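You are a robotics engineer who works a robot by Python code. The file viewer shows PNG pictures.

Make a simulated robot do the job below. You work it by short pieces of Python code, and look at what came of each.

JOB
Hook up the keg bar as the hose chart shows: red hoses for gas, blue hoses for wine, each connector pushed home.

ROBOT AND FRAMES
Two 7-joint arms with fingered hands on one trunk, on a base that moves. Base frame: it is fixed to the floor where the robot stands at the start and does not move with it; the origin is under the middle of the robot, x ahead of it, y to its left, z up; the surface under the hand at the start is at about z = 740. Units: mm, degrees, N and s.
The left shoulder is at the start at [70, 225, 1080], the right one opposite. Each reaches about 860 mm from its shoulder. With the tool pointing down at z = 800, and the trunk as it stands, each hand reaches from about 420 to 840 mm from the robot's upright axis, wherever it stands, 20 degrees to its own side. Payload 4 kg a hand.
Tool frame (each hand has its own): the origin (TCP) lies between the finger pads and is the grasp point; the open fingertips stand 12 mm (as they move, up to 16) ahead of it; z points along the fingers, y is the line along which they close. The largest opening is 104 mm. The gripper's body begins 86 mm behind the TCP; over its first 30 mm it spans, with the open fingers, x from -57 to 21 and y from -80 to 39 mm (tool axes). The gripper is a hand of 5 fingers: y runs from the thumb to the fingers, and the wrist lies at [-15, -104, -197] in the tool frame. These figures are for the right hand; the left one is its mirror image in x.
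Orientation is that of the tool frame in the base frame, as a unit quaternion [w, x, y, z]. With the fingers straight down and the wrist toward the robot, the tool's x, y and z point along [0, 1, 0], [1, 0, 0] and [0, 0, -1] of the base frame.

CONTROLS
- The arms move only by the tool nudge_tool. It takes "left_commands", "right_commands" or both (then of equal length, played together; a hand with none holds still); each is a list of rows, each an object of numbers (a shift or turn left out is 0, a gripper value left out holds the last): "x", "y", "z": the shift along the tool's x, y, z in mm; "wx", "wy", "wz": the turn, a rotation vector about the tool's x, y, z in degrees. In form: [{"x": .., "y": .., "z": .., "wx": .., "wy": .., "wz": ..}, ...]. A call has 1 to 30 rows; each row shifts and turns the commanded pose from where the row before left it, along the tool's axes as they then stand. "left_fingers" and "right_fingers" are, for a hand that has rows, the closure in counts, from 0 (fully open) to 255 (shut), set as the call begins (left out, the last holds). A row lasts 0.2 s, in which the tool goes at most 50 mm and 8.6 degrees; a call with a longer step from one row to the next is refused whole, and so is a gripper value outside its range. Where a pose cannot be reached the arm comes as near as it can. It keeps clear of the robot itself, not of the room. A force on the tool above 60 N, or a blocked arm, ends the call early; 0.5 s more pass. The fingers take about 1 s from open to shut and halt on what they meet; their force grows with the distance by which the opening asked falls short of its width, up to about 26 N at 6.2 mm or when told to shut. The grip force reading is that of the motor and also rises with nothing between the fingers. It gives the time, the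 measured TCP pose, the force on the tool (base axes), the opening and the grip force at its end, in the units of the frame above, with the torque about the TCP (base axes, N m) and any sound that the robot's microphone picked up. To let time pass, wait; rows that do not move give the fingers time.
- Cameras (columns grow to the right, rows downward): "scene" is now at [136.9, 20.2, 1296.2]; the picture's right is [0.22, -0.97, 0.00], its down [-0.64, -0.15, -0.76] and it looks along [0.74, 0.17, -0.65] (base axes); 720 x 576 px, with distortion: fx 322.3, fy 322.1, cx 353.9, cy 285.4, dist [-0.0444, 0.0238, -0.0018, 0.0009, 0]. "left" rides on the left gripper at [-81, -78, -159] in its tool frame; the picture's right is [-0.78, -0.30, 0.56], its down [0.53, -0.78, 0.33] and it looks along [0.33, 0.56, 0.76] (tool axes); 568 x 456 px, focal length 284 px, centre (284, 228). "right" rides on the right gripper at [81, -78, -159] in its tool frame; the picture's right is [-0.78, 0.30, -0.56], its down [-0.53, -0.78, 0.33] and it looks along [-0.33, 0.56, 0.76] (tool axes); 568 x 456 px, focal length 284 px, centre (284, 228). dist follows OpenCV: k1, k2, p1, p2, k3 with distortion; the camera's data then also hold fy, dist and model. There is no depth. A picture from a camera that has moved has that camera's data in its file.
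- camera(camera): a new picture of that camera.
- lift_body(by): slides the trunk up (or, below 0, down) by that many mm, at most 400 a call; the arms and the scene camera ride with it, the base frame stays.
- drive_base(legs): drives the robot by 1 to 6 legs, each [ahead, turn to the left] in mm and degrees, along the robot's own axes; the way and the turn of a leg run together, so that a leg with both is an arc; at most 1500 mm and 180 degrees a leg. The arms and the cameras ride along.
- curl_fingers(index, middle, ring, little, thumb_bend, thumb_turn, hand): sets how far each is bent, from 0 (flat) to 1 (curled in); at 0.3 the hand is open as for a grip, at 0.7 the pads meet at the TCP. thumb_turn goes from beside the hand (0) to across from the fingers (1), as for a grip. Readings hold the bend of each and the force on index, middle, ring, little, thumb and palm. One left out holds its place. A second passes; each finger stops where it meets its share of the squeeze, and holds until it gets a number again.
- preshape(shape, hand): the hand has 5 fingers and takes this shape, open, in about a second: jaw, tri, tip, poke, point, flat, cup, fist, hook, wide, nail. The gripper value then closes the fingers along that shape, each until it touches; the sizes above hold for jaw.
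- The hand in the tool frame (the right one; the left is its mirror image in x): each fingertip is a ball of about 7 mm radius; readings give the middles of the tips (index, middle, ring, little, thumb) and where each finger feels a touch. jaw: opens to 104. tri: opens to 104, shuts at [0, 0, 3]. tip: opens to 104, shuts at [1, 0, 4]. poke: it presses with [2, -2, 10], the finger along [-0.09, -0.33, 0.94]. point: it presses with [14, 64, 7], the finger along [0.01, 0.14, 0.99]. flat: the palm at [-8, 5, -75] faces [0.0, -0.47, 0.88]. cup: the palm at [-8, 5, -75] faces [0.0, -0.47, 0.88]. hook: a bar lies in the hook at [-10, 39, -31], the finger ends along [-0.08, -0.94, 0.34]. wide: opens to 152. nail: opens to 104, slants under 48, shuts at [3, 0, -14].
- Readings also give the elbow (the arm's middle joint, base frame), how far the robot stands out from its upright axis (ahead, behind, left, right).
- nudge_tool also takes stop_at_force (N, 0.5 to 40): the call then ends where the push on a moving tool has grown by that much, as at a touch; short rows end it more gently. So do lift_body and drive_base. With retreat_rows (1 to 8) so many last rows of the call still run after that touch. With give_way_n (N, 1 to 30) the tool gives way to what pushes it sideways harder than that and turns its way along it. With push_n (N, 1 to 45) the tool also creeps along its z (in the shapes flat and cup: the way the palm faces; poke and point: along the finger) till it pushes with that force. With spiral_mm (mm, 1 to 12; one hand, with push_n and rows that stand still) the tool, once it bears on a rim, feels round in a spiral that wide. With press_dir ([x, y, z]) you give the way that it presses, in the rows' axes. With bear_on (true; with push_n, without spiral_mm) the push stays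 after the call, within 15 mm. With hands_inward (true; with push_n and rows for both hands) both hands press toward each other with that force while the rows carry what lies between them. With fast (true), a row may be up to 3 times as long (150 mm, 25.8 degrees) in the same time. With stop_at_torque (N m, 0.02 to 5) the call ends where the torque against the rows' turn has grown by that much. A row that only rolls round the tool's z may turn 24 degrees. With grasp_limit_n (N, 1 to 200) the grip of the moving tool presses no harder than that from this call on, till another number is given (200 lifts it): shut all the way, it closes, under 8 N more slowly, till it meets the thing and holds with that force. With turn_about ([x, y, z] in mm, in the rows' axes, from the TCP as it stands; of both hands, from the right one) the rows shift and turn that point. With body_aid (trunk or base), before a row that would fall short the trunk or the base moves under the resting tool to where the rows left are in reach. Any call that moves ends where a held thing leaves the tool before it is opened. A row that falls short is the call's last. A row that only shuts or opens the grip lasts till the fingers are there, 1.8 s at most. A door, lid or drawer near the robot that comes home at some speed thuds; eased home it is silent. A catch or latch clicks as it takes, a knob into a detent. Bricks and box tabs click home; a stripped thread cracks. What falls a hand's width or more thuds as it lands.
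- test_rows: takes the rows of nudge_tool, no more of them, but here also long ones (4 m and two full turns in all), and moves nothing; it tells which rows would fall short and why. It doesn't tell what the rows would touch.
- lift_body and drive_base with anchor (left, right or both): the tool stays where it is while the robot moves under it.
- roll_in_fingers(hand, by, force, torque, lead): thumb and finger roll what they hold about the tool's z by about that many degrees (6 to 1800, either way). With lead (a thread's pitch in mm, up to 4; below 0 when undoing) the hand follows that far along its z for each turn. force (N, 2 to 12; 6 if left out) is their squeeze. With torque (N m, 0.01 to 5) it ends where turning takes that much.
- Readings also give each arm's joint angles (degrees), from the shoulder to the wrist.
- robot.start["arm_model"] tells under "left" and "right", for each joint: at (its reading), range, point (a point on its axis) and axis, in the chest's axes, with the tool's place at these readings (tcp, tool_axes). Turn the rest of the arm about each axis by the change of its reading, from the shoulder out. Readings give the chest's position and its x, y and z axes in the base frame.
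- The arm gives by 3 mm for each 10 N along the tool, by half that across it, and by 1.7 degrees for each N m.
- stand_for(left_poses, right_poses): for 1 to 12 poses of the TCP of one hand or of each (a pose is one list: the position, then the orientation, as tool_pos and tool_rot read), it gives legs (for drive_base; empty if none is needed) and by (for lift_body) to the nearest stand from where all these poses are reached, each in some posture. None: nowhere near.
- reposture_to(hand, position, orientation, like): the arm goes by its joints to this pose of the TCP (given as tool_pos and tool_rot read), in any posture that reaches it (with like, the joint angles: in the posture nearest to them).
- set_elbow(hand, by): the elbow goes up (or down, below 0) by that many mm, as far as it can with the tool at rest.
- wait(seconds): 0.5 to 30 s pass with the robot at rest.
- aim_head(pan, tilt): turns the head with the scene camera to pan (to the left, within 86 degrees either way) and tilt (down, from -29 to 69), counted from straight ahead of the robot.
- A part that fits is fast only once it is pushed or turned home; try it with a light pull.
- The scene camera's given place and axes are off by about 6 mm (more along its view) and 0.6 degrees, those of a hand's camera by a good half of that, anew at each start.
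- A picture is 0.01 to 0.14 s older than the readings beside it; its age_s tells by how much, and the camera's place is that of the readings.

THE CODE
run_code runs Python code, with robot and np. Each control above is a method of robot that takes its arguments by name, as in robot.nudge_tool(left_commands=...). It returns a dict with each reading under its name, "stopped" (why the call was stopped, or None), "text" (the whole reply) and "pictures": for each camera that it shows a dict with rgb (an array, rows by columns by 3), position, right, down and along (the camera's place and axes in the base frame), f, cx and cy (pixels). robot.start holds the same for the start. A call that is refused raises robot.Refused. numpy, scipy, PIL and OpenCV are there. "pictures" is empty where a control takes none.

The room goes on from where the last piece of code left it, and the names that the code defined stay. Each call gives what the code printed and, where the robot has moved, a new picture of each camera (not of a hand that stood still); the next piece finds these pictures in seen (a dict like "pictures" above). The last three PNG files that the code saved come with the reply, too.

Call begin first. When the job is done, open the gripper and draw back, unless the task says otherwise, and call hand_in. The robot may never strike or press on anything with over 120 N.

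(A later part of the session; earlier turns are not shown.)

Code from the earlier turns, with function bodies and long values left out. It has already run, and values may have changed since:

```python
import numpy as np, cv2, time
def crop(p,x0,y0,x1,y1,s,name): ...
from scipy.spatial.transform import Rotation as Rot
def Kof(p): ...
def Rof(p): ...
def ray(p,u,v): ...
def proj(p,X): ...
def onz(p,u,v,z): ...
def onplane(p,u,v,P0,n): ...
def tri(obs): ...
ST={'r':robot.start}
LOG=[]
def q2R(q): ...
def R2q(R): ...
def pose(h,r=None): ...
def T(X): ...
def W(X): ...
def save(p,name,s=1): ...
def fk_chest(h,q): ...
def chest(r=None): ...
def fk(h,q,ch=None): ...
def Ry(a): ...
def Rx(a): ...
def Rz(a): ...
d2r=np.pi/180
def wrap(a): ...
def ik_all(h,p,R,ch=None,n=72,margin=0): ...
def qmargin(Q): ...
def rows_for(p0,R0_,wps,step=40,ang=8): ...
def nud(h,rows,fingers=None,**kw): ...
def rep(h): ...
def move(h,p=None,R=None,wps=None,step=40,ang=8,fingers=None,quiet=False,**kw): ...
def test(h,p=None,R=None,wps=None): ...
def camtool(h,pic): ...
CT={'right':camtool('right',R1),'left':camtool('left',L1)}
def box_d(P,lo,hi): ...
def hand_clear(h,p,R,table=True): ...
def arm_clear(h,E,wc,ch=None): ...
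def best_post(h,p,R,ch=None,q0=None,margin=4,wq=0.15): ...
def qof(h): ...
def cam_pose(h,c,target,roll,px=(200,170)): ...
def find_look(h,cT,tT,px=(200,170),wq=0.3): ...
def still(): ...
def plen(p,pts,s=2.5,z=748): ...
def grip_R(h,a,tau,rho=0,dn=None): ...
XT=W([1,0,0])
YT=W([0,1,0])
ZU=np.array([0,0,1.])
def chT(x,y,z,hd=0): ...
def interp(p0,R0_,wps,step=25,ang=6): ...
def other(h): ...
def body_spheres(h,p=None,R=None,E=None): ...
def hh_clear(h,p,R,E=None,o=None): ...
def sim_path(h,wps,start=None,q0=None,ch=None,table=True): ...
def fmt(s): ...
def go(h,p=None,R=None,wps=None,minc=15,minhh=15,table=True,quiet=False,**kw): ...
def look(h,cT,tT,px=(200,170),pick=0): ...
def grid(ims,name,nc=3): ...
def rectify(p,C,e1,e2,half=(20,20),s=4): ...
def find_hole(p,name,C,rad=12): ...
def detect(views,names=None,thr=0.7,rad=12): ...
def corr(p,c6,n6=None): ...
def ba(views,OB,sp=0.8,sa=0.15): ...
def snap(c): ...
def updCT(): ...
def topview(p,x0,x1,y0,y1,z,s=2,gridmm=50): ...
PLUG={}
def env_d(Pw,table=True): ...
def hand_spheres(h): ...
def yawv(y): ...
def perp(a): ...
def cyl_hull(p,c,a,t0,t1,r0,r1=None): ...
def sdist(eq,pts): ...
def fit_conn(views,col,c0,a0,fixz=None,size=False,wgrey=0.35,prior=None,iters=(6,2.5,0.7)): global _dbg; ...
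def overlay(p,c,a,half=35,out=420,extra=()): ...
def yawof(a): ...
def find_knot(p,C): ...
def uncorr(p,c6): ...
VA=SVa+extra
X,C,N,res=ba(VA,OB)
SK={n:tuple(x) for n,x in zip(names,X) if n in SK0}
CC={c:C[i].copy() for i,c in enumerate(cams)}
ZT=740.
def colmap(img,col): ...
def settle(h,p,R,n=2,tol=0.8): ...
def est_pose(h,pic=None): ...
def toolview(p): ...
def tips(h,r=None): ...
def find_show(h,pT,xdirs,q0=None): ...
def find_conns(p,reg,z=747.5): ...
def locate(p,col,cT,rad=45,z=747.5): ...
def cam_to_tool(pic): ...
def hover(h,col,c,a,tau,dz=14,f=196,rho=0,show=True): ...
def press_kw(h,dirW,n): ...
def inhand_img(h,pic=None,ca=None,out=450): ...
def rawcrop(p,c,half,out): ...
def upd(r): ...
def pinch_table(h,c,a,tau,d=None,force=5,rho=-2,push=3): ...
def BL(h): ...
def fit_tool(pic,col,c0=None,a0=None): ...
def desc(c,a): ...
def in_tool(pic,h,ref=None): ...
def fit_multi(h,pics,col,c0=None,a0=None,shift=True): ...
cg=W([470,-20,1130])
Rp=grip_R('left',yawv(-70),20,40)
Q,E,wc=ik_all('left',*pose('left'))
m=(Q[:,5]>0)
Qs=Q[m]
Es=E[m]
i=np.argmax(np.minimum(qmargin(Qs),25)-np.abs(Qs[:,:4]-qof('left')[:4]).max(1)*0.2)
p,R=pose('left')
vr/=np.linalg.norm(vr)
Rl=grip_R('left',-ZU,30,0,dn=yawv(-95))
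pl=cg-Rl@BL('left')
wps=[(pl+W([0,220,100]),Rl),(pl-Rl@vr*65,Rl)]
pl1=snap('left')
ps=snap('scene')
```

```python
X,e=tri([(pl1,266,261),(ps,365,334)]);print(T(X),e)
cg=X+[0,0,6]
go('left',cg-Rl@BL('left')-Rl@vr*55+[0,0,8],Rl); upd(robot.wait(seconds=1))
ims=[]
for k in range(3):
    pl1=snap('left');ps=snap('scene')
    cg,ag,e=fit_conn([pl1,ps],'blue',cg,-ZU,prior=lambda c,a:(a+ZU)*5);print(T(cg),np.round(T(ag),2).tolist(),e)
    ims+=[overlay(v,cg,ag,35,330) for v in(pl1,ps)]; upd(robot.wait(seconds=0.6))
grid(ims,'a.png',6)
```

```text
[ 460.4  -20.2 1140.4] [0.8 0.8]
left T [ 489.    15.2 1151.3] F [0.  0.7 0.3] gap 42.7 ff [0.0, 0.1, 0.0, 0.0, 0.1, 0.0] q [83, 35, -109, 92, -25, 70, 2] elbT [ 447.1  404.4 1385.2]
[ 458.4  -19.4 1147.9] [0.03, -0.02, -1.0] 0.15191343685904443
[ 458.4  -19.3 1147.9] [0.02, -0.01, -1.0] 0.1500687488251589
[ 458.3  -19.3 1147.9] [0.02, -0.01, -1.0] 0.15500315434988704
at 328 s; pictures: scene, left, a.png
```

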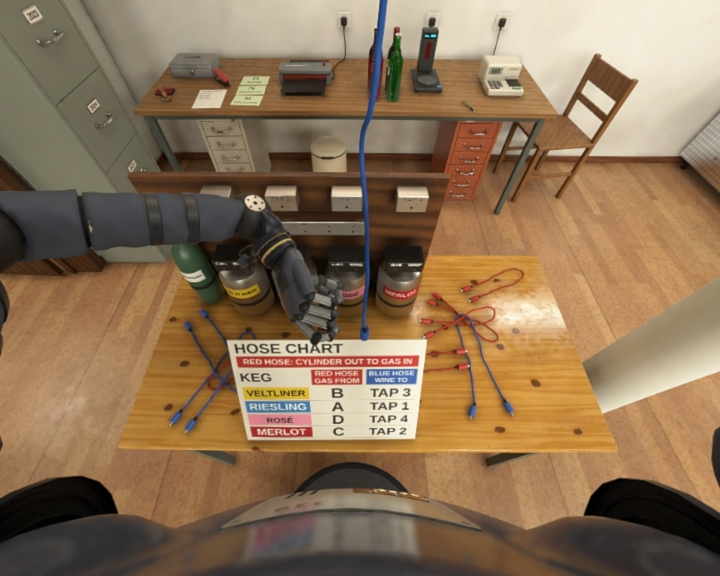

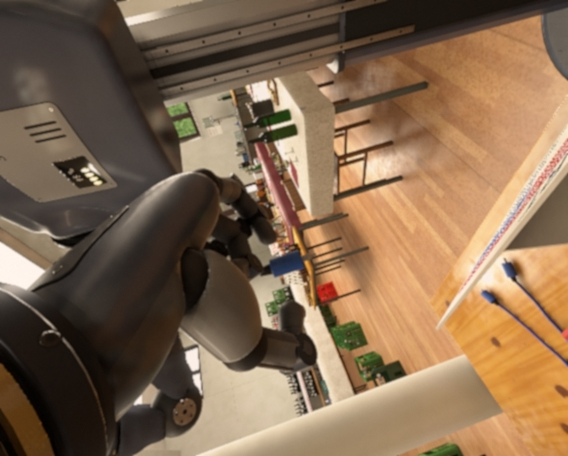

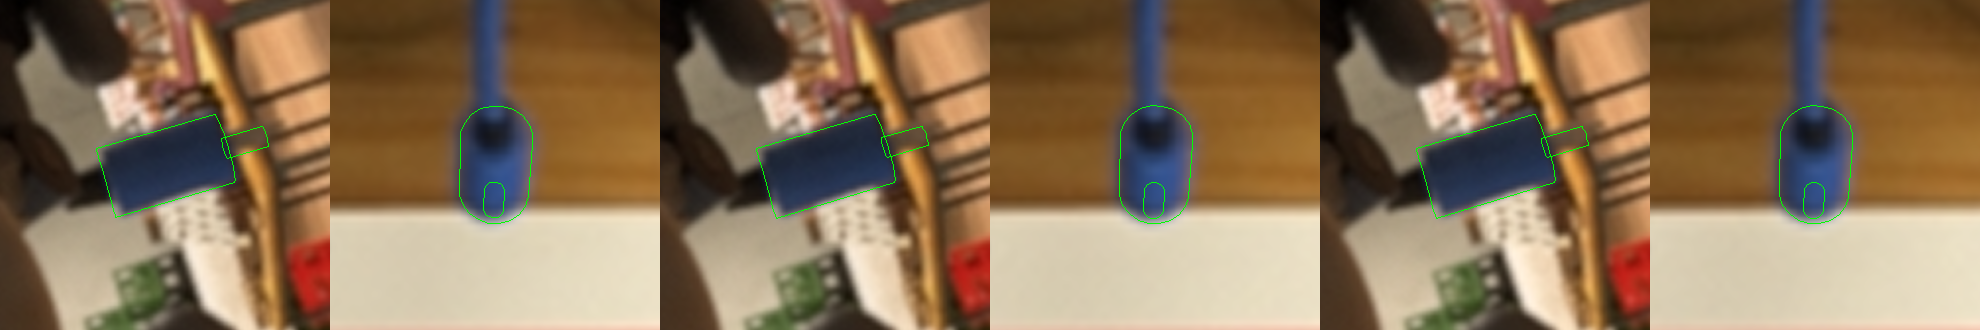

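```python
def air_align(h,col,cg,ag,Rl,show=True):
    still();pic=snap(h);ps=snap('scene')
    cg,ag,e=fit_conn([pic,ps],col,cg,ag,prior=lambda c,a:(a+ZU)*5,iters=(2.5,0.7))
    pc_,Rc=cam_to_tool(pic); mid=tips(h)[[0,4]].mean(0); ct=Rc.T@(cg-pc_)
    print('conn',T(cg),'in tool',desc(ct,Rc.T@ag),'ball mid',mid,'err %.2f'%e,'gap',ST['r'][h+'_finger_gap'])
    p,R=pose(h); tp=tips(h)[[0,4]]
    ims=[overlay(pic,cg,ag,35,400,pc_+tp@Rc.T),overlay(ps,cg,ag,45,400,p+tp@R.T)]
    return cg,ag,cg-(pc_+Rc@BL(h)),ims
Rl=grip_R('left',ag,20,0,dn=yawv(-95)); dn=Rl@np.array([np.sin(20*d2r),0,np.cos(20*d2r)])
pl=cg-Rl@BL('left')
go('left',wps=[(pl-dn*35,Rl),(pl,Rl)],step=10,fingers=165)
cg,ag,d,ims=air_align('left','blue',cg,ag,Rl); print(d); grid(ims,'a.png')
```

```text
left T [ 456.6  -34.9 1145.9] F [ 0.4  0.5 -0.1] gap 36.4 ff [0.0, 0.0, 0.1, 0.1, 0.1, 0.1] q [74, 33, -105, 95, -24, 63, -6] elbT [ 444.4  389.5 1346.9]
conn [ 458.2  -25.  1147.6] in tool c [ -2.6  -2.3 -10. ] tau 21.1 psi 4.7 ball mid [ -0.6  -0.2 -14.8] err 0.23 gap 36.4
[ 2.6 -3.9 -1.1]
at 332 s; pictures: scene, left, a.png
```

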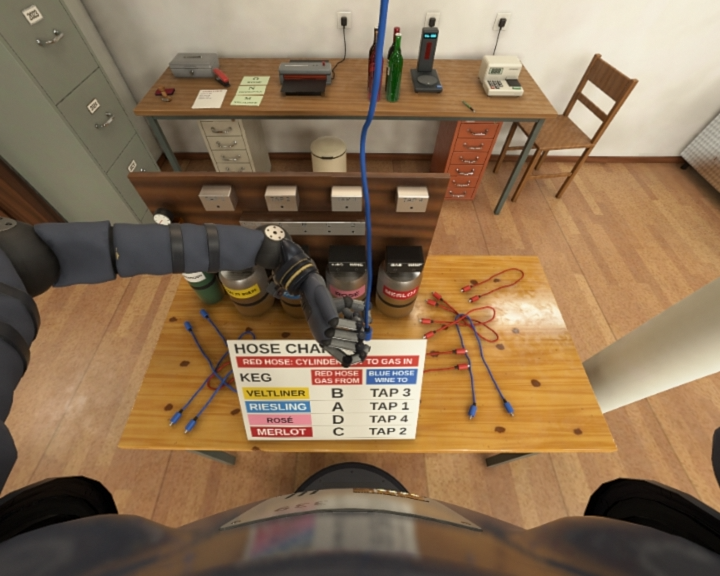

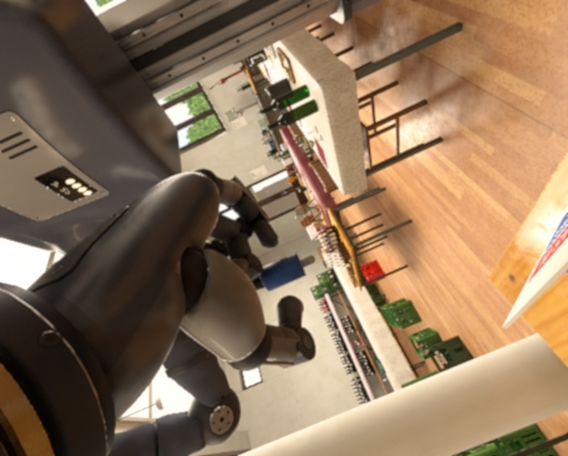

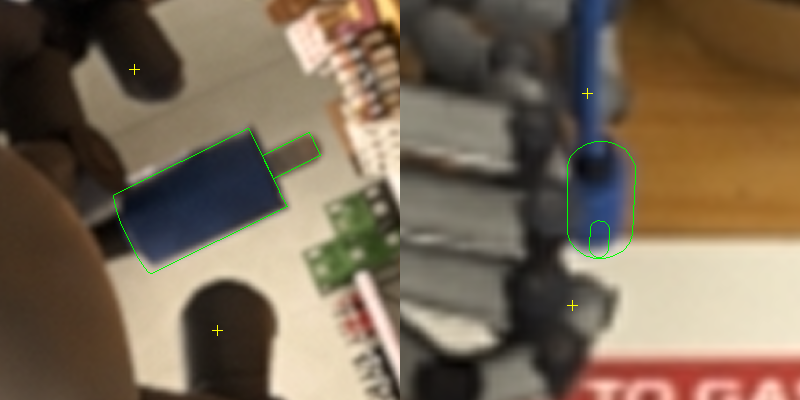

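```python
cfree=W([458.4,-19.3,1147.9]); ag=-ZU
Rl=grip_R('left',ag,16,0,dn=yawv(-95))
move('left',cfree+[0,0,6]-Rl@BL('left'),Rl,fingers=190,step=5)
upd(robot.wait(seconds=1))
cg,ag,d,ims=air_align('left','blue',cfree,ag,Rl); print(d,tips('left')); grid(ims,'a.png')
```

```text
left T [ 457.7  -33.2 1152.9] F [ 0.2  0.3 -0.4] gap 27.2 ff [0.0, 0.0, 0.0, 0.0, 0.1, 0.0] q [73, 34, -104, 94, -22, 65, -8] elbT [ 437.3  392.7 1338.7]
conn [ 459.   -23.8 1146.7] in tool c [-8.3 -0.9 -9.5] tau 20.4 psi 2.0 ball mid [ -2.1   0.7 -14.2] err 0.21 gap 26.8
[ 1.2 -3.  -6.7] [[ -2.1  21.5 -13.2]
 [  9.   -3.8 -48.6]
 [ 24.9  -7.2 -55.6]
 [ 37.1  -7.6 -62.2]
 [ -2.1 -20.1 -15.3]]
at 335 s; pictures: scene, left, a.png
```

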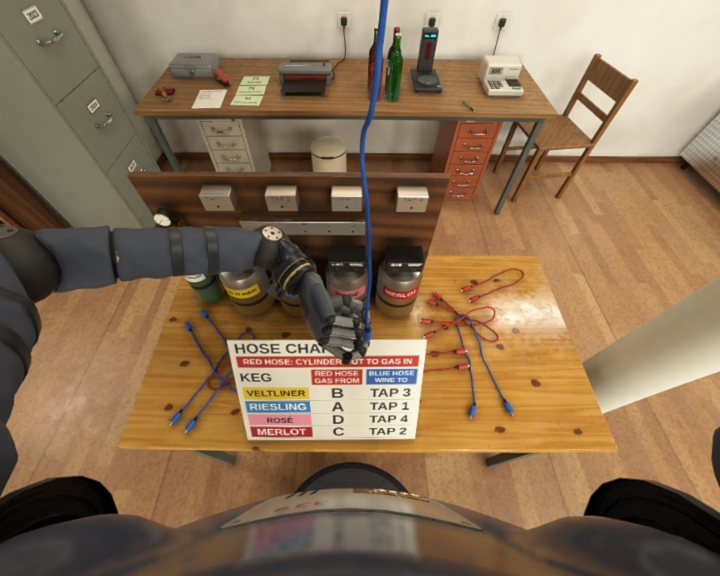

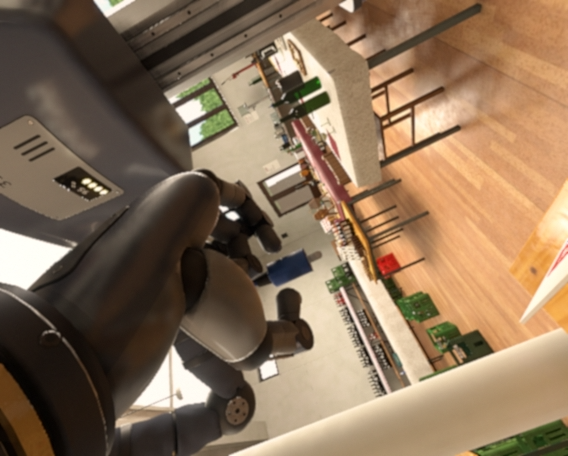

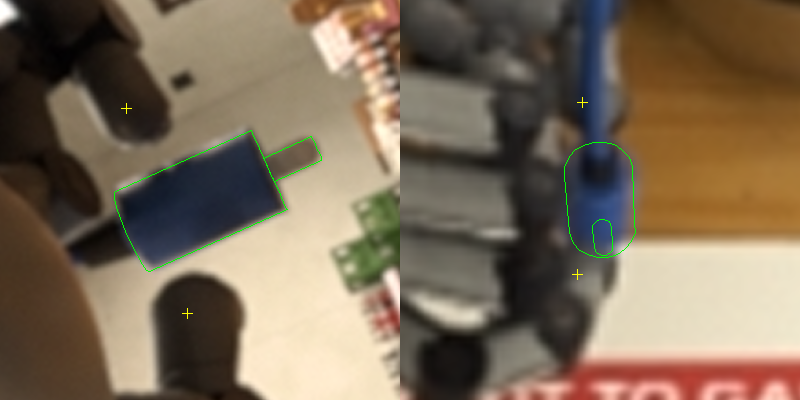

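```python
p,R=pose('left'); dn=R@np.array([np.sin(18*d2r),0,np.cos(18*d2r)])
move('left',p+dn*2+W([0.8,0,-1]),step=5,fingers=205)
cg,ag,d,ims=air_align('left','blue',cg,ag,Rl)
r=nud('left',[{}]*8,fingers=255,grasp_limit_n=5); rep('left')
r=nud('left',[{}]*3,fingers=255,grasp_limit_n=14); rep('left');rep('right')
cg,ag,d,ims2=air_align('left','blue',cg,ag,Rl); print(tips('left')); grid(ims+ims2,'a.png',4)
```

```text
left T [ 458.2  -36.4 1149.1] F [ 0.6 -0.5 -0.1] gap 21.1 ff [0.1, 0.1, 0.0, 0.0, 0.0, 0.1] q [72, 33, -103, 94, -22, 65, -8] elbT [ 440.7  392.2 1339.8]
conn [ 458.5  -24.5 1147.4] in tool c [ -7.    0.1 -10.7] tau 20.8 psi 2.3 ball mid [ -2.5   0.2 -14.3] err 0.25 gap 20.0
left T [ 458.2  -36.2 1149.1] F [ 0.6 -1.5 -0.2] gap 11.3 ff [4.7, 0.1, 0.0, 0.0, 4.7, 0.1] q [72, 33, -103, 94, -22, 65, -8] elbT [ 440.7  392.2 1339.8]
left T [ 458.3  -36.2 1149.1] F [ 0.5 -0.5 -0.5] gap 10.1 ff [11.5, 0.1, 0.0, 0.1, 11.4, 0.1] q [72, 33, -103, 94, -22, 65, -8] elbT [ 440.7  392.2 1339.8]
right T [ 471.9  -19.9 1731.4] F [ 0.   0.1 -0.4] gap 8.9 ff [7.3, 0.1, 0.1, 0.0, 7.5, 0.0] q [82, 39, -32, 116, -74, 34, -72] elbT [ 437.9 -423.1 1408.9]
conn [ 457.2  -24.1 1147.8] in tool c [ -6.7   1.4 -11.3] tau 22.3 psi -0.5 ball mid [ -2.7  -0.8 -15.1] err 0.34 gap 10.1
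[[ -2.9  10.8 -13.7]
 [  9.7  -3.8 -58.5]
 [ 25.3  -3.8 -64.6]
 [ 37.2  -5.1 -70.2]
 [ -2.5 -12.4 -16.5]]
at 341 s; pictures: scene, left, a.png
```

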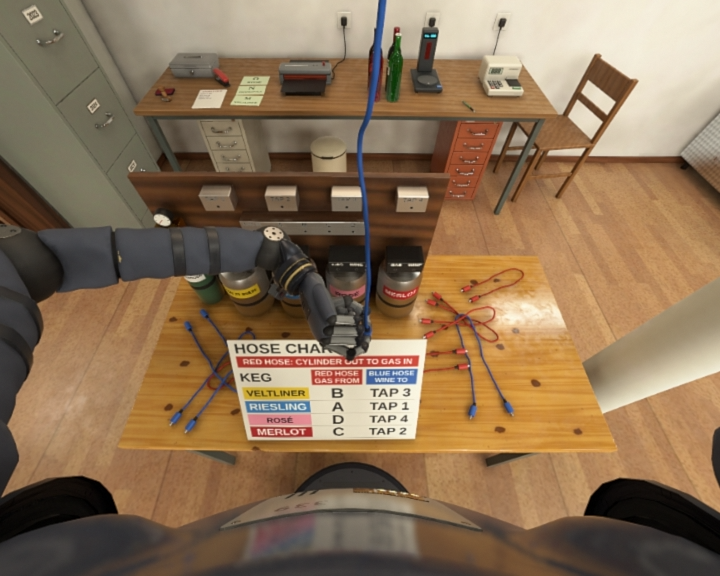

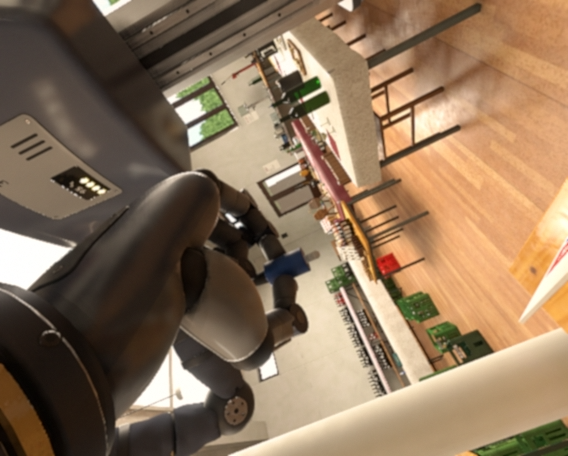

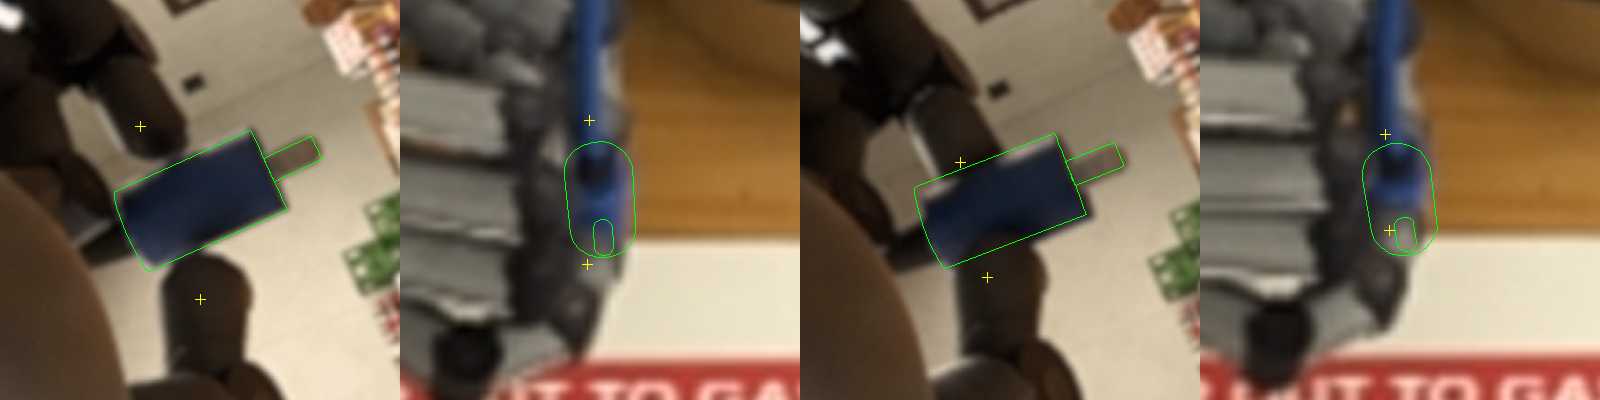

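```python
nud('left',[{}]*2,fingers=255,grasp_limit_n=9); rep('left')
for z in(1300,1380,1450):
    s=''
    for yw,rho in[(90,28),(70,28),(45,28),(90,0),(90,50),(0,28)]:
        R=grip_R('right',yawv(yw),15,rho); b=best_post('right',W([470,-140,z]),R)
        s+=' | %d,%d:'%(yw,rho)+('--' if not b else '%d/%d %s'%(b['m'],b['ds'],np.round(b['q']).astype(int).tolist()))
    print(z,s)
```

```text
left T [ 458.2  -36.2 1149.1] F [0.3 0.  0.7] gap 9.3 ff [10.0, 0.0, 0.0, 0.1, 10.0, 0.0] q [72, 33, -103, 94, -22, 65, -8] elbT [ 440.7  392.2 1339.8]
1300  | 90,28:14/188 [75, 52, -54, 130, 92, -100, 83] | 70,28:9/166 [74, 52, -53, 134, 88, -104, 105] | 45,28:6/137 [81, 52, -60, 138, 88, -107, 136] | 90,0:-- | 90,50:28/194 [106, 52, -96, 114, 118, -87, 72] | 0,28:5/103 [99, 45, -79, 138, -84, 107, 11]
1380  | 90,28:20/188 [109, 55, -78, 123, 109, -92, 81] | 70,28:16/166 [110, 55, -77, 127, 106, -95, 103] | 45,28:13/137 [109, 53, -74, 131, 105, -101, 133] | 90,0:-- | 90,50:28/180 [128, 48, -110, 109, 133, -87, 67] | 0,28:12/103 [124, 45, -89, 131, -68, 102, 4]
1450  | 90,28:25/186 [132, 52, -95, 115, 122, -90, 74] | 70,28:25/166 [140, 52, -102, 119, 121, -88, 95] | 45,28:22/137 [146, 50, -105, 122, 121, -90, 122] | 90,0:9/109 [102, 53, -51, 134, 94, -102, 87] | 90,50:25/164 [144, 41, -122, 101, -35, 90, -120] | 0,28:19/103 [150, 42, -107, 122, -55, 96, -9]
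at 342 s; pictures: scene
```

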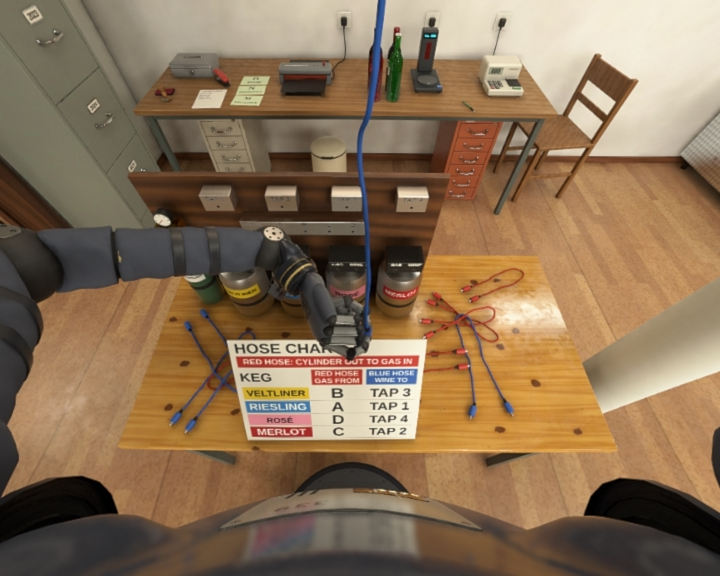

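```python
def show_R(h,yw=65): return grip_R(h,yawv(yw if h=='right' else -yw),15,28)
def tether_max(h,wps,anchor):
    return max(np.linalg.norm(p-anchor) for p,R in interp(*pose(h),wps))
go('right',W([475,-40,1690]),step=15)
wps=[(W([500,-170,1520]),grip_R('right',yawv(90)*.7+ZU*.7,15,10)),(W([490,-150,1430]),show_R('right'))]
print(tether_max('right',wps,pose('left')[0])); go('right',wps=wps,step=20,ang=6)
wps=[(W([470,80,1220]),grip_R('left',yawv(0)*.7-ZU*.7,15,0,dn=yawv(-110)-ZU*.5)),(W([490,170,1400]),show_R('left'))]
print(fmt(sim_path('left',wps))); print(test('left',wps=wps)['text'][:300])
```

```text
right T [ 474.5  -40.8 1690.6] F [ 0.5 -0.4  0.4] gap 8.9 ff [7.4, 0.0, 0.0, 0.0, 7.4, 0.0] q [74, 42, -27, 120, -70, 34, -79] elbT [ 419.  -431.9 1368.8]
523.123326283728
right T [ 490.3 -148.1 1430.6] F [ 0.8 -0.8 -0.1] gap 8.3 ff [7.3, 0.1, 0.1, 0.0, 7.0, 0.1] q [105, 50, -62, 118, -73, 108, -74] elbT [ 387.2 -466.6 1486.2]
hand 103 chart#0 arm 183 self 169 hh 205 jump 5 m 22 fail None q [128, 58, -95, 122, -68, 90, -82]
every row is in reach
left fingertips at the last pose, as now bent (base frame): [[466.0, 262.0, 1407.0], [457.0, 284.0, 1449.0], [447.0, 298.0, 1452.0], [440.0, 309.0, 1454.0], [447.0, 249.0, 1421.0]]
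at 349 s; pictures: scene, right
```

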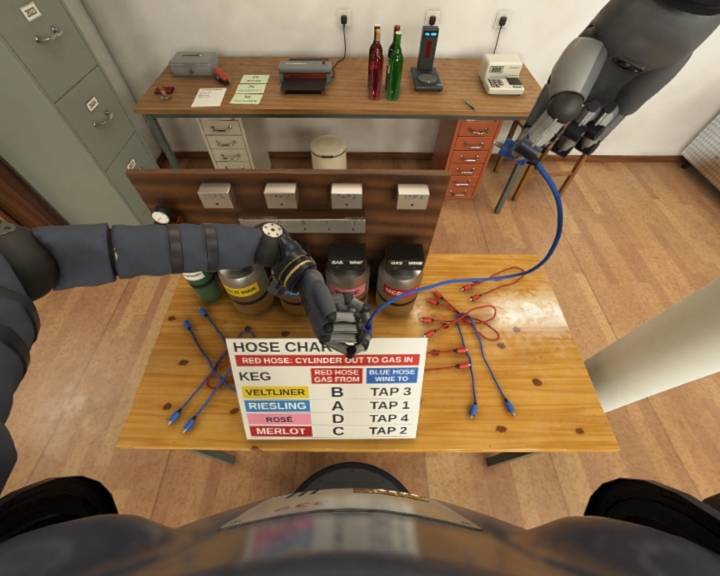

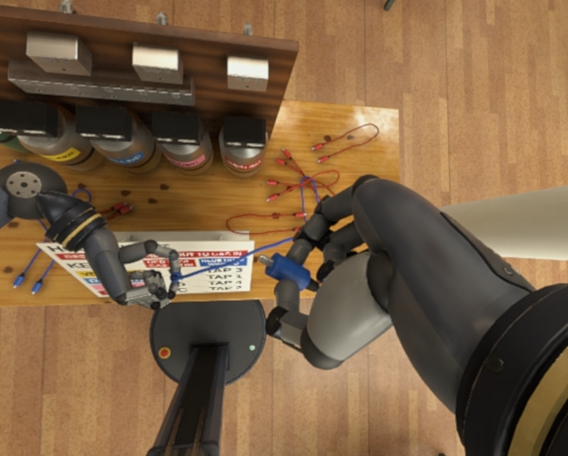

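```python
go('left',wps=wps,step=20,ang=6)
IH={'right':(np.array([4.7,-1.8,-14.1]),np.array([np.cos(.13),0,np.sin(.13)])),'left':(np.array([-6.7,0,-12]),np.array([-np.cos(.35),0,np.sin(.35)]))}
def aim_at(X):
    c,Rc=chest(); v=Rc.T@(X-c)-[100,0,250]
    upd(robot.aim_head(pan=float(np.clip(np.degrees(np.arctan2(v[1],v[0])),-80,80)),tilt=float(np.clip(np.degrees(np.arctan2(-v[2],np.hypot(v[0],v[1]))),-28,68))))
def measure(h,col,aim=True,out=380):
    if aim: aim_at(pose(h)[0])
    still();ps=snap('scene');q=snap(h)
    c,a,e,vs=fit_multi(h,[q,ps],col,*IH[h]); IH[h]=(c,a)
    print(h,'t',ST['r']['t'],desc(c,a),'err %.2f'%e,'balls',tips(h)[[0,4]].mean(0),'gap',ST['r'][h+'_finger_gap'],'ff',ST['r'][h+'_finger forces'][0])
    return [overlay(v,c,a,35,out) for v in vs]
ims=measure('left','blue')+measure('right','blue')
upd(robot.wait(seconds=10))
ims+=measure('left','blue')+measure('right','blue')
grid(ims,'a.png',4); upd(robot.aim_head(pan=0,tilt=45))
```

```text
left T [ 488.2  170.4 1400.7] F [0.  0.8 0. ] gap 9.1 ff [8.1, 0.0, 0.0, 0.1, 8.2, 0.0] q [119, 58, -84, 122, -70, 95, -80] elbT [ 336.6  495.  1514.4]
left t 356.8 c [ -7.7  -0.2 -11.8] tau -12.7 psi -8.1 err 0.23 balls [ -2.9  -0.8 -14.3] gap 9.1 ff 8.2
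right t 360.7 c [  3.9  -0.4 -12.2] tau -1.7 psi -0.6 err 0.25 balls [  3.8  -1.1 -14.1] gap 8.8 ff 6.8
left t 372.9 c [ -8.3  -0.3 -12.3] tau -18.6 psi -8.0 err 0.23 balls [ -2.9  -1.  -14.1] gap 9.0 ff 8.6
right t 375.1 c [  3.5  -0.5 -12.3] tau -2.6 psi -2.6 err 0.25 balls [  3.5  -1.  -14.1] gap 9.0 ff 7.9
at 376 s; pictures: scene, left, a.png
```

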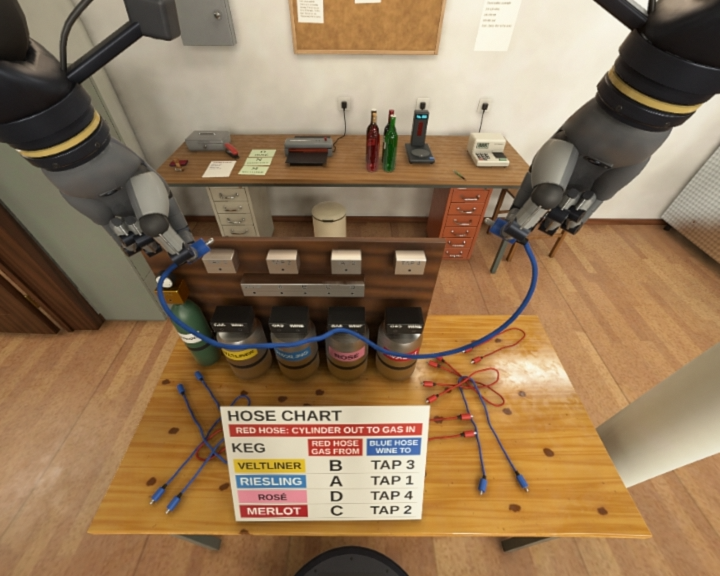

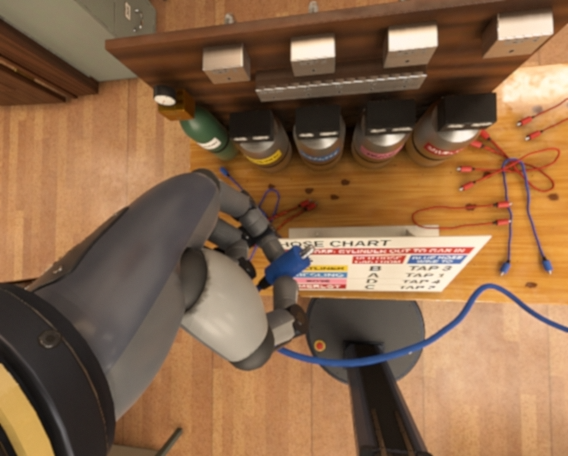

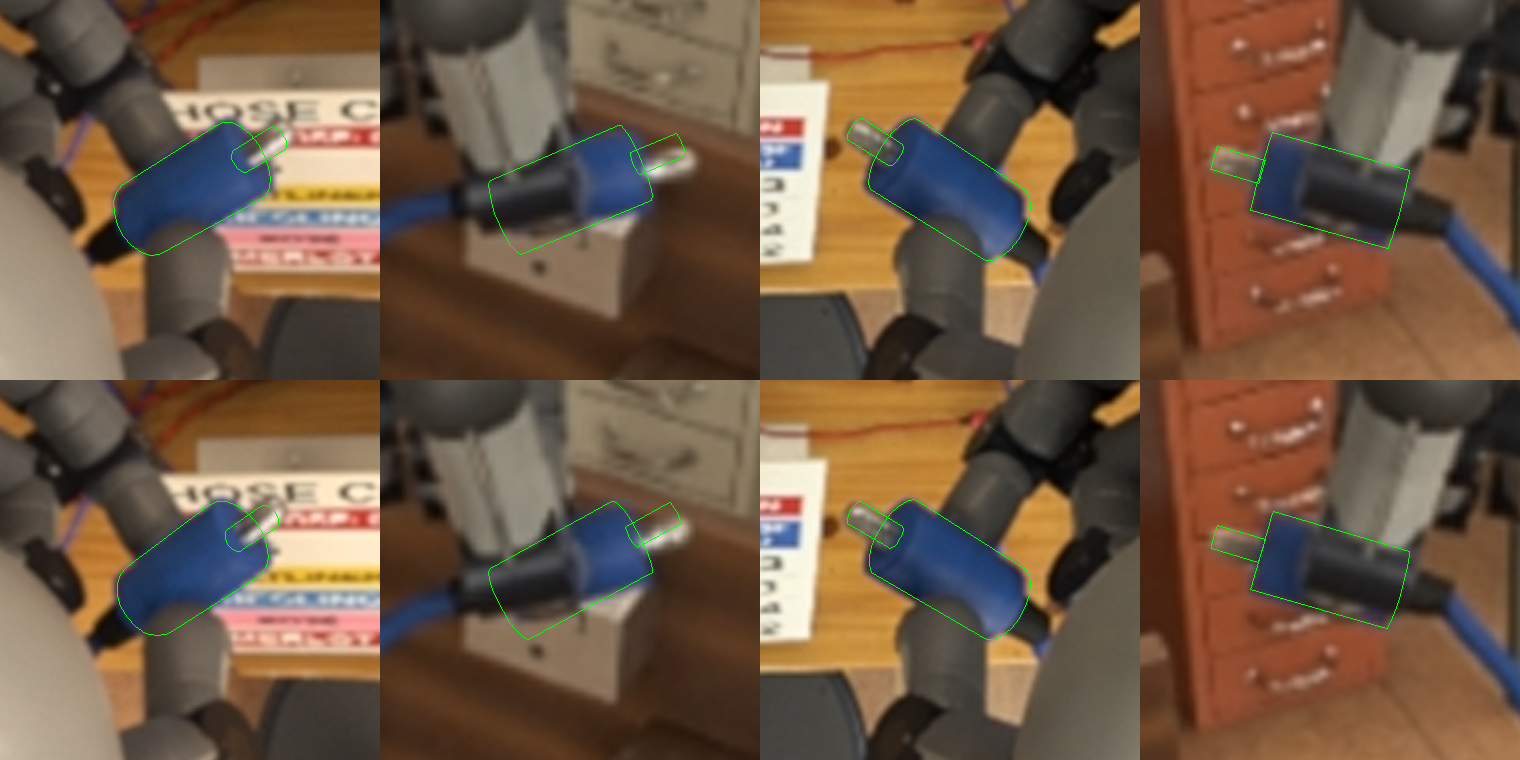

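```python
VC=[corr(p,CC[p['cam']],N[k]) for k,p in enumerate(VA)]
def mark(p,Xs,s=2.5,col=(0,255,0),closed=False):
    I=cv2.resize(p['rgb'],None,fx=s,fy=s,interpolation=cv2.INTER_CUBIC)
    for X in Xs:
        uv=(np.atleast_2d(proj(p,X))+.5)*s-.5; cv2.polylines(I,[np.round(uv).astype(np.int32)],False,col,1)
    return I
def circ(x,y,z,r): t=np.linspace(0,2*np.pi,50); return W(np.stack([x+r*np.cos(t),y+r*np.sin(t),z+0*t],1))
def boxl(lo,hi):
    import itertools
    c=np.array(list(itertools.product(*zip(lo,hi))),float); return [W(c[[i,j]]) for i in range(8) for j in range(i) if (c[i]!=c[j]).sum()==1]
Xs=[]
for y in(-132.4,17.3): Xs+=[circ(775,y,z,r) for z,r in[(740,62),(900,62),(935,40)]]+boxl([738,y-46,945],[805,y+46,992])
Xs+=boxl([797,-132-37,1102],[834,-132+37,1156])+boxl([797,-28,1022],[834,290,1072])+[W([[834,-218,740],[834,-218,1180],[834,300,1180]])]
save(mark(VC[2],Xs)[:900,200:1300],'a.png'); save(mark(VC[0],Xs)[:900,:1100],'b.png')
for nm,obs in[('TL',[(VC[15],187.5,262),(VC[17],423,292)]),('TR',[(VC[15],468,269.5),(VC[16],264,238)])]:
    X_,e=tri(obs);print(nm,T(X_),e)
side=[q for q in LOG if q['cam']=='scene' and q['st']['right_shape']=='tri' and abs(q['st']['right_finger_gap']-15.5)<0.5][-1]
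p,R=pose('right',side['st']); I=rectify(side,p+R@[-10,-40,-110],R[:,1],-R[:,2],(130,150),3).copy()
for y in range(-160,90,20):
    for z in range(-260,40,20): cv2.drawMarker(I,(int((y+170)*3),int((z+260)*3)),(0,255,0),cv2.MARKER_CROSS,5,1)
    cv2.putText(I,str(y),(int((y+170)*3)-12,12),0,0.4,(0,255,0))
for z in range(-240,40,20): cv2.putText(I,str(z),(0,int((z+260)*3)),0,0.4,(0,255,0))
save(I,'c.png')
```

```text
TL [ 251.    19.  1313.8] [89.1 89.1]
TR [ 128.5   96.3 1493. ] [166.9 166.9]
at 376 s; pictures: a.png, b.png, c.png
```

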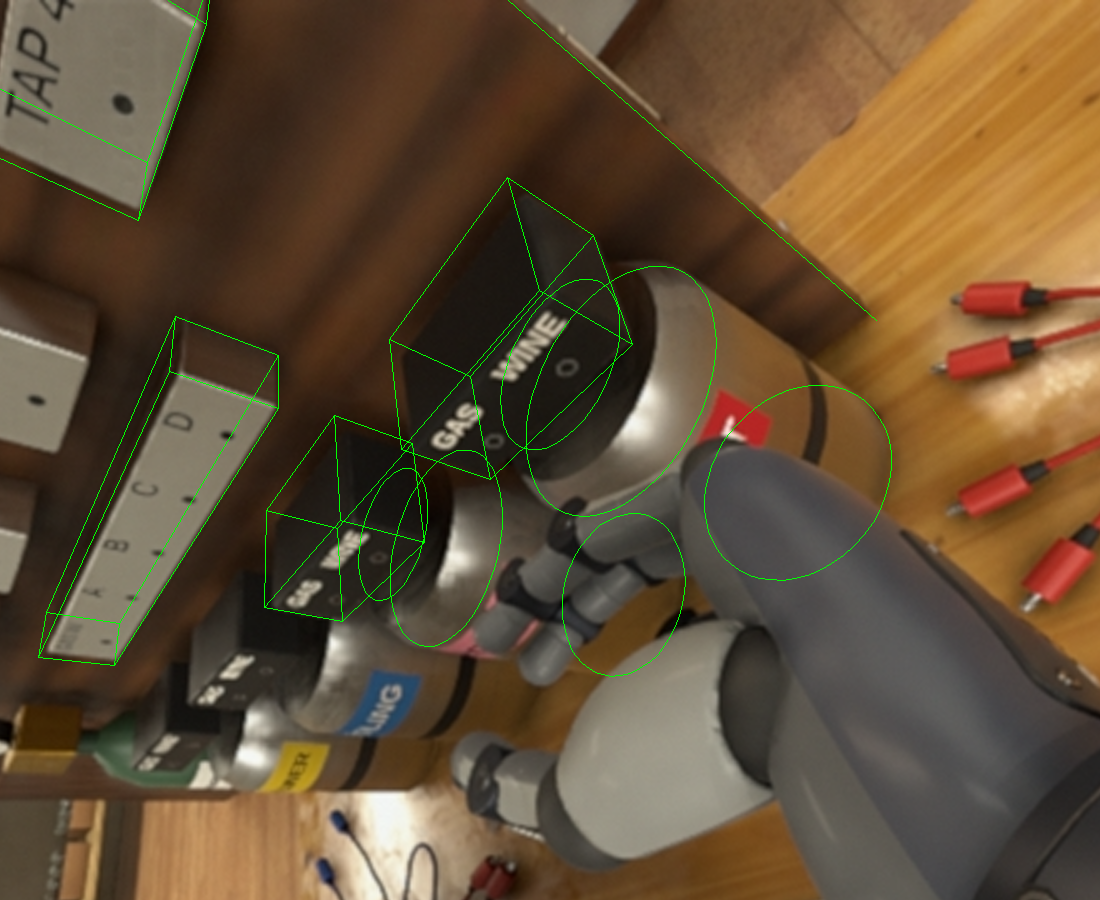

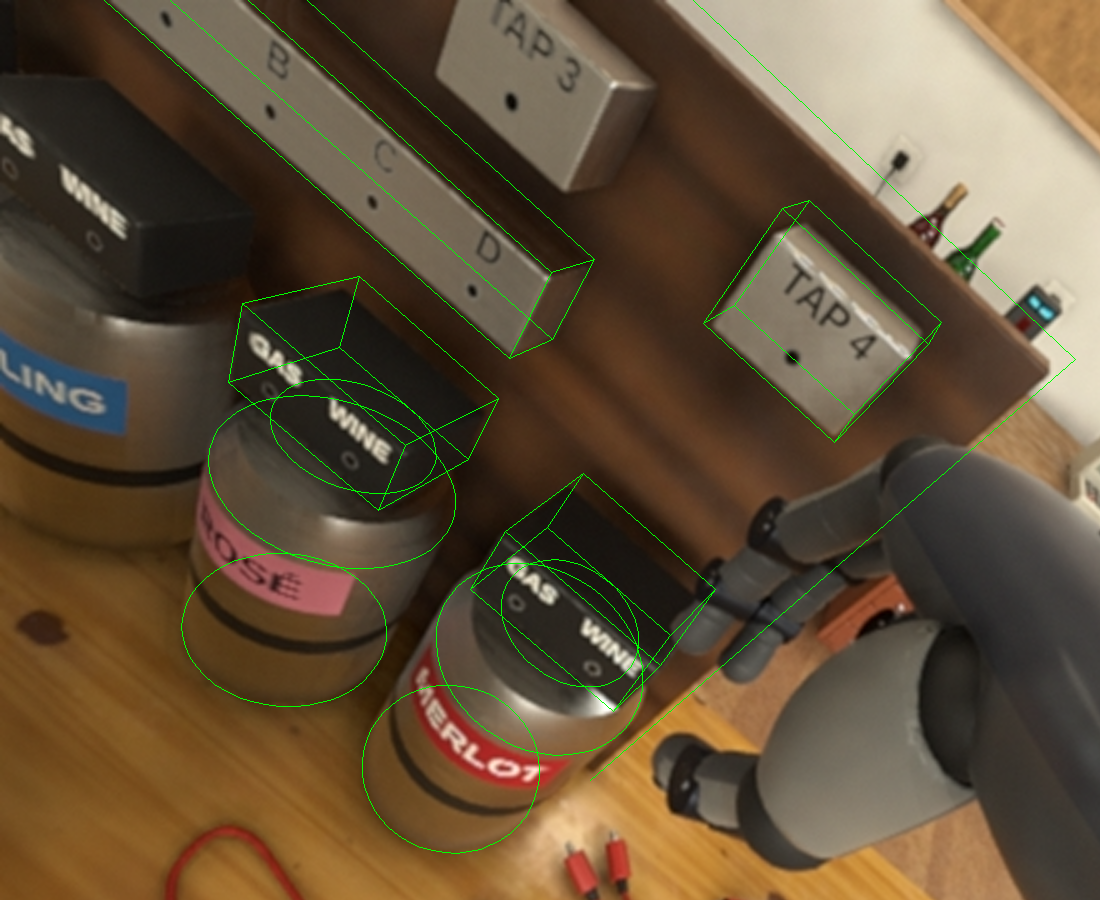

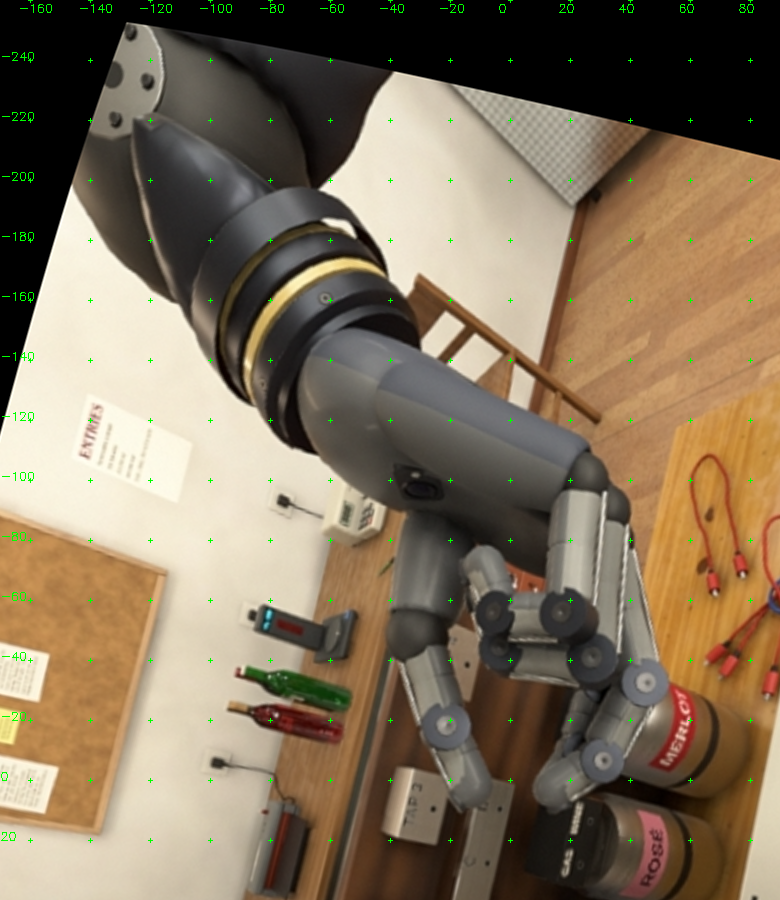

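```python
for nm,obs in[('TL',[(VC[15],187.5,262),(VC[16],423,292)]),('TR',[(VC[15],468,269.5),(VC[17],263.5,238)]),('BR',[(VC[15],452,449),(VC[17],190,338)])]:
    X_,e=tri(obs);print(nm,T(X_),e)
def seg(a,b,r0,r1=None,n=3):
    r1=r1 or r0; return [((np.array(a,float)*(1-t)+np.array(b,float)*t).tolist(),r0*(1-t)+r1*t) for t in np.linspace(0,1,n)]
BODY=[([88,-91,-173],27),([50,-85,-165],14),([-15,-104,-197],46),([-15,-76,-160],43),([-15,-55,-128],34),([-30,-20,-112],26),([0,-20,-105],26),([-40,22,-95],15),([-15,28,-90],15),([10,28,-85],15),([2,-28,-72],18)]
CURL=seg([-25,-4,-42],[-25,28,-40],8)+seg([-42,-4,-55],[-42,18,-55],8)
def finger_spheres(shape,op):
    if shape=='nail':
        S=seg([3,13+op,-14],[3,30+op,-21],8)+seg([5,37+op,-32],[7,44+op,-44],8,n=2)+seg([3,-13-op,-14],[3,-35-op,-20],8)+seg([3,-36-op,-35],[3,-36,-52],10,n=2)+seg([-9,3,-31],[-9,36,-33],8)
    else:
        S=seg([0,-14-op,3],[0,-22-op,-19],8)+seg([0,-27-op,-33],[0,-32,-50],9,11,2)
        for x in(-8.8,8.8): S+=seg([x,13+op,4],[x,30+op,-6],7.5)+seg([x,37+op,-19],[x,44+op,-33],8,n=2)+[([x,38,-60],9)]
    return S
HS={}
OPEN={'left':0,'right':0}; SHAPE={'left':None,'right':None}
def hand_spheres(h):
    key=(h,SHAPE[h] or ST['r'][h+'_shape'],OPEN[h])
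    if key not in HS:
        s=1 if h=='right' else -1; S=BODY+CURL+finger_spheres(key[1],key[2])
        HS[key]=np.array([[c[0]*s,c[1],c[2]] for c,_ in S],float),np.array([r for _,r in S],float)
    return HS[key]
def keg_d(P,y):
    r=np.hypot(P[...,0]-775,P[...,1]-y);z=P[...,2]
    n=np.array([35.,27.]);n/=np.linalg.norm(n)
    a=np.array([62,907.]);b=np.array([35,942.]);ab=b-a
    t=np.clip(((r-a[0])*ab[0]+(z-a[1])*ab[1])/(ab@ab),0,1); d1=np.hypot(r-a[0]-t*ab[0],z-a[1]-t*ab[1])
    d2=np.hypot(r-62,np.maximum(z-907,0)); d3=np.hypot(np.maximum(r-35,0),z-942)
    inside=(r<62)&(z<942)&((r-62)*n[0]+(z-907)*n[1]<0)
    return np.where(inside,0,np.minimum(np.minimum(d1,d2),d3))
CH0=np.array([366,0,743.]);CH1=np.array([516,0,1004.])
def env_d(Pw,table=True):
    P=T(Pw); ds={}
    if table: ds['table']=box_d(P,[340,-660,650],[975,590,ZT])
    ds['board']=box_d(P,[835,-218,700],[860,530,1170])
    ky=(317,167,17.3,-132.4)
    ds['taps']=np.min([box_d(P,[797.7,y-35,1102],[840,y+35,1150]) for y in ky],0)
    ds['manif']=box_d(P,[797.7,-28,1022],[840,290,1070])
    ds['heads']=np.min([box_d(P,[738,y-45,944],[800,y+45,990]) for y in ky],0)
    ds['kegs']=np.min([keg_d(P,y) for y in ky],0)
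    ds['cyl']=np.minimum(box_d(P,[772.5,430,1015],[835,494,1115]),box_d(P,[755,420,700],[835,502,985]))
    u=CH1-CH0;Lc=np.linalg.norm(u);u=u/Lc;n=np.array([u[2],0,-u[0]])
    Q=P-CH0;Q=np.stack([Q@u,Q[...,1],Q@n],-1)
    ds['chart']=np.minimum(box_d(Q,[0,-158,-2],[Lc+2,266,6]),box_d(P,[440,-80,700],[548,190,900]))
    ds['pillar']=np.linalg.norm(P[...,:2]-[600,-900],axis=-1)-160
    if PLUG: ds['plugs']=np.min([box_d(P,np.array(SK[n])-[45,7,7],np.array(SK[n])+[0,7,7]) for n in PLUG],0)
    return ds
def end_R(h,phi,pitch=0,a=None):
    """end-on grip: tool z along the socket axis; phi=0 index down, 90 thumb up; pitch>0 points the pin downward"""
    s=1 if h=='right' else -1
    y=np.cos(phi*d2r)*YT*s-np.sin(phi*d2r)*ZU
    R=np.array([np.cross(y,XT),y,XT]).T
    return Rot.from_rotvec(YT*pitch*d2r).as_matrix()@R
def clear_all(h,p,R,skip=()):
    C,r=hand_spheres(h); ds=env_d(p+C@R.T)
    return {k:float(np.min(d-r)) for k,d in ds.items() if k not in skip}
SHAPE['right']=SHAPE['left']='tri'
for n,h in[('Row','left'),('Riw','right'),('Mew','right'),('B','right')]:
    for phi in(60,75,90,105):
        s='%s %s phi %d'%(n,h,phi)
        for pitch in(0,8,15):
            R=end_R(h,phi,pitch); m={}
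            for so in(0,12,25):
                c=clear_all(h,W(SK[n])-XT*so-R[:,2]*16,R)
                for k in('chart','kegs'): m[k]=min(m.get(k,1e9),c[k])
            b=best_post(h,W(SK[n])-XT*16,R,chT(100,0,1330))
            s+=' | %d: ch %.0f keg %.0f %s'%(pitch,m['chart'],m['kegs'],'--' if not b else '%d/%d/%d q6 %d'%(b['m'],b['d'],b['ds'],b['q'][5]))
        print(s)
SHAPE['right']=SHAPE['left']=None
```

```text
TL [ 511.8  264.5 1002.3] [0. 0.]
TR [ 521.3 -156.9 1000.7] [0.2 0.2]
BR [ 369.4 -161.3  738.9] [0.3 0.3]
Row left phi 60 | 0: ch -21 keg 9 28/3/30 q6 -46 | 8: ch -8 keg 11 41/33/108 q6 -53 | 15: ch 16 keg 13 42/58/124 q6 -53
Row left phi 75 | 0: ch -7 keg 6 29/10/41 q6 -57 | 8: ch 21 keg 10 37/39/100 q6 -64 | 15: ch 44 keg 13 36/60/104 q6 -66
Row left phi 90 | 0: ch -7 keg 5 26/9/39 q6 -67 | 8: ch 19 keg 10 33/39/95 q6 -73 | 15: ch 43 keg 12 32/63/100 q6 -75
Row left phi 105 | 0: ch -13 keg 6 25/2/45 q6 -76 | 8: ch 13 keg 11 28/32/77 q6 -82 | 15: ch 36 keg 13 28/57/95 q6 -82
Riw right phi 60 | 0: ch -21 keg 5 19/3/68 q6 -53 | 8: ch -8 keg 11 19/33/80 q6 -54 | 15: ch 15 keg 14 19/58/85 q6 -54
Riw right phi 75 | 0: ch -7 keg 6 14/10/65 q6 -62 | 8: ch 20 keg 11 14/39/72 q6 -62 | 15: ch 44 keg 13 14/65/77 q6 -63
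Riw right phi 90 | 0: ch -7 keg 5 8/9/56 q6 -69 | 8: ch 19 keg 10 8/39/63 q6 -70 | 15: ch 43 keg 13 8/65/72 q6 -70
Riw right phi 105 | 0: ch -13 keg 7 -- | 8: ch 13 keg 11 -- | 15: ch 36 keg 13 --
Mew right phi 60 | 0: ch -2 keg 5 29/16/66 q6 -42 | 8: ch 21 keg 11 31/41/66 q6 -53 | 15: ch 43 keg 14 44/62/103 q6 -58
Mew right phi 75 | 0: ch -6 keg 6 27/11/56 q6 -49 | 8: ch 21 keg 11 43/40/103 q6 -58 | 15: ch 44 keg 13 45/60/115 q6 -65
Mew right phi 90 | 0: ch -7 keg 5 27/10/56 q6 -56 | 8: ch 19 keg 10 45/39/129 q6 -66 | 15: ch 43 keg 13 45/62/139 q6 -69
Mew right phi 105 | 0: ch -13 keg 7 26/2/56 q6 -63 | 8: ch 13 keg 11 40/32/133 q6 -74 | 15: ch 37 keg 13 39/57/147 q6 -75
B right phi 60 | 0: ch 65 keg 44 22/97/97 q6 -51 | 8: ch 89 keg 52 21/124/101 q6 -52 | 15: ch 112 keg 59 20/138/106 q6 -51
B right phi 75 | 0: ch 89 keg 43 17/102/89 q6 -60 | 8: ch 117 keg 51 16/133/96 q6 -60 | 15: ch 132 keg 59 15/136/98 q6 -61
B right phi 90 | 0: ch 89 keg 43 11/102/84 q6 -68 | 8: ch 116 keg 51 11/131/87 q6 -68 | 15: ch 129 keg 58 10/135/86 q6 -69
B right phi 105 | 0: ch 84 keg 45 5/96/73 q6 -74 | 8: ch 110 keg 53 5/126/75 q6 -74 | 15: ch 124 keg 60 4/135/69 q6 -74
at 376 s; pictures: none, as the robot has not moved
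```

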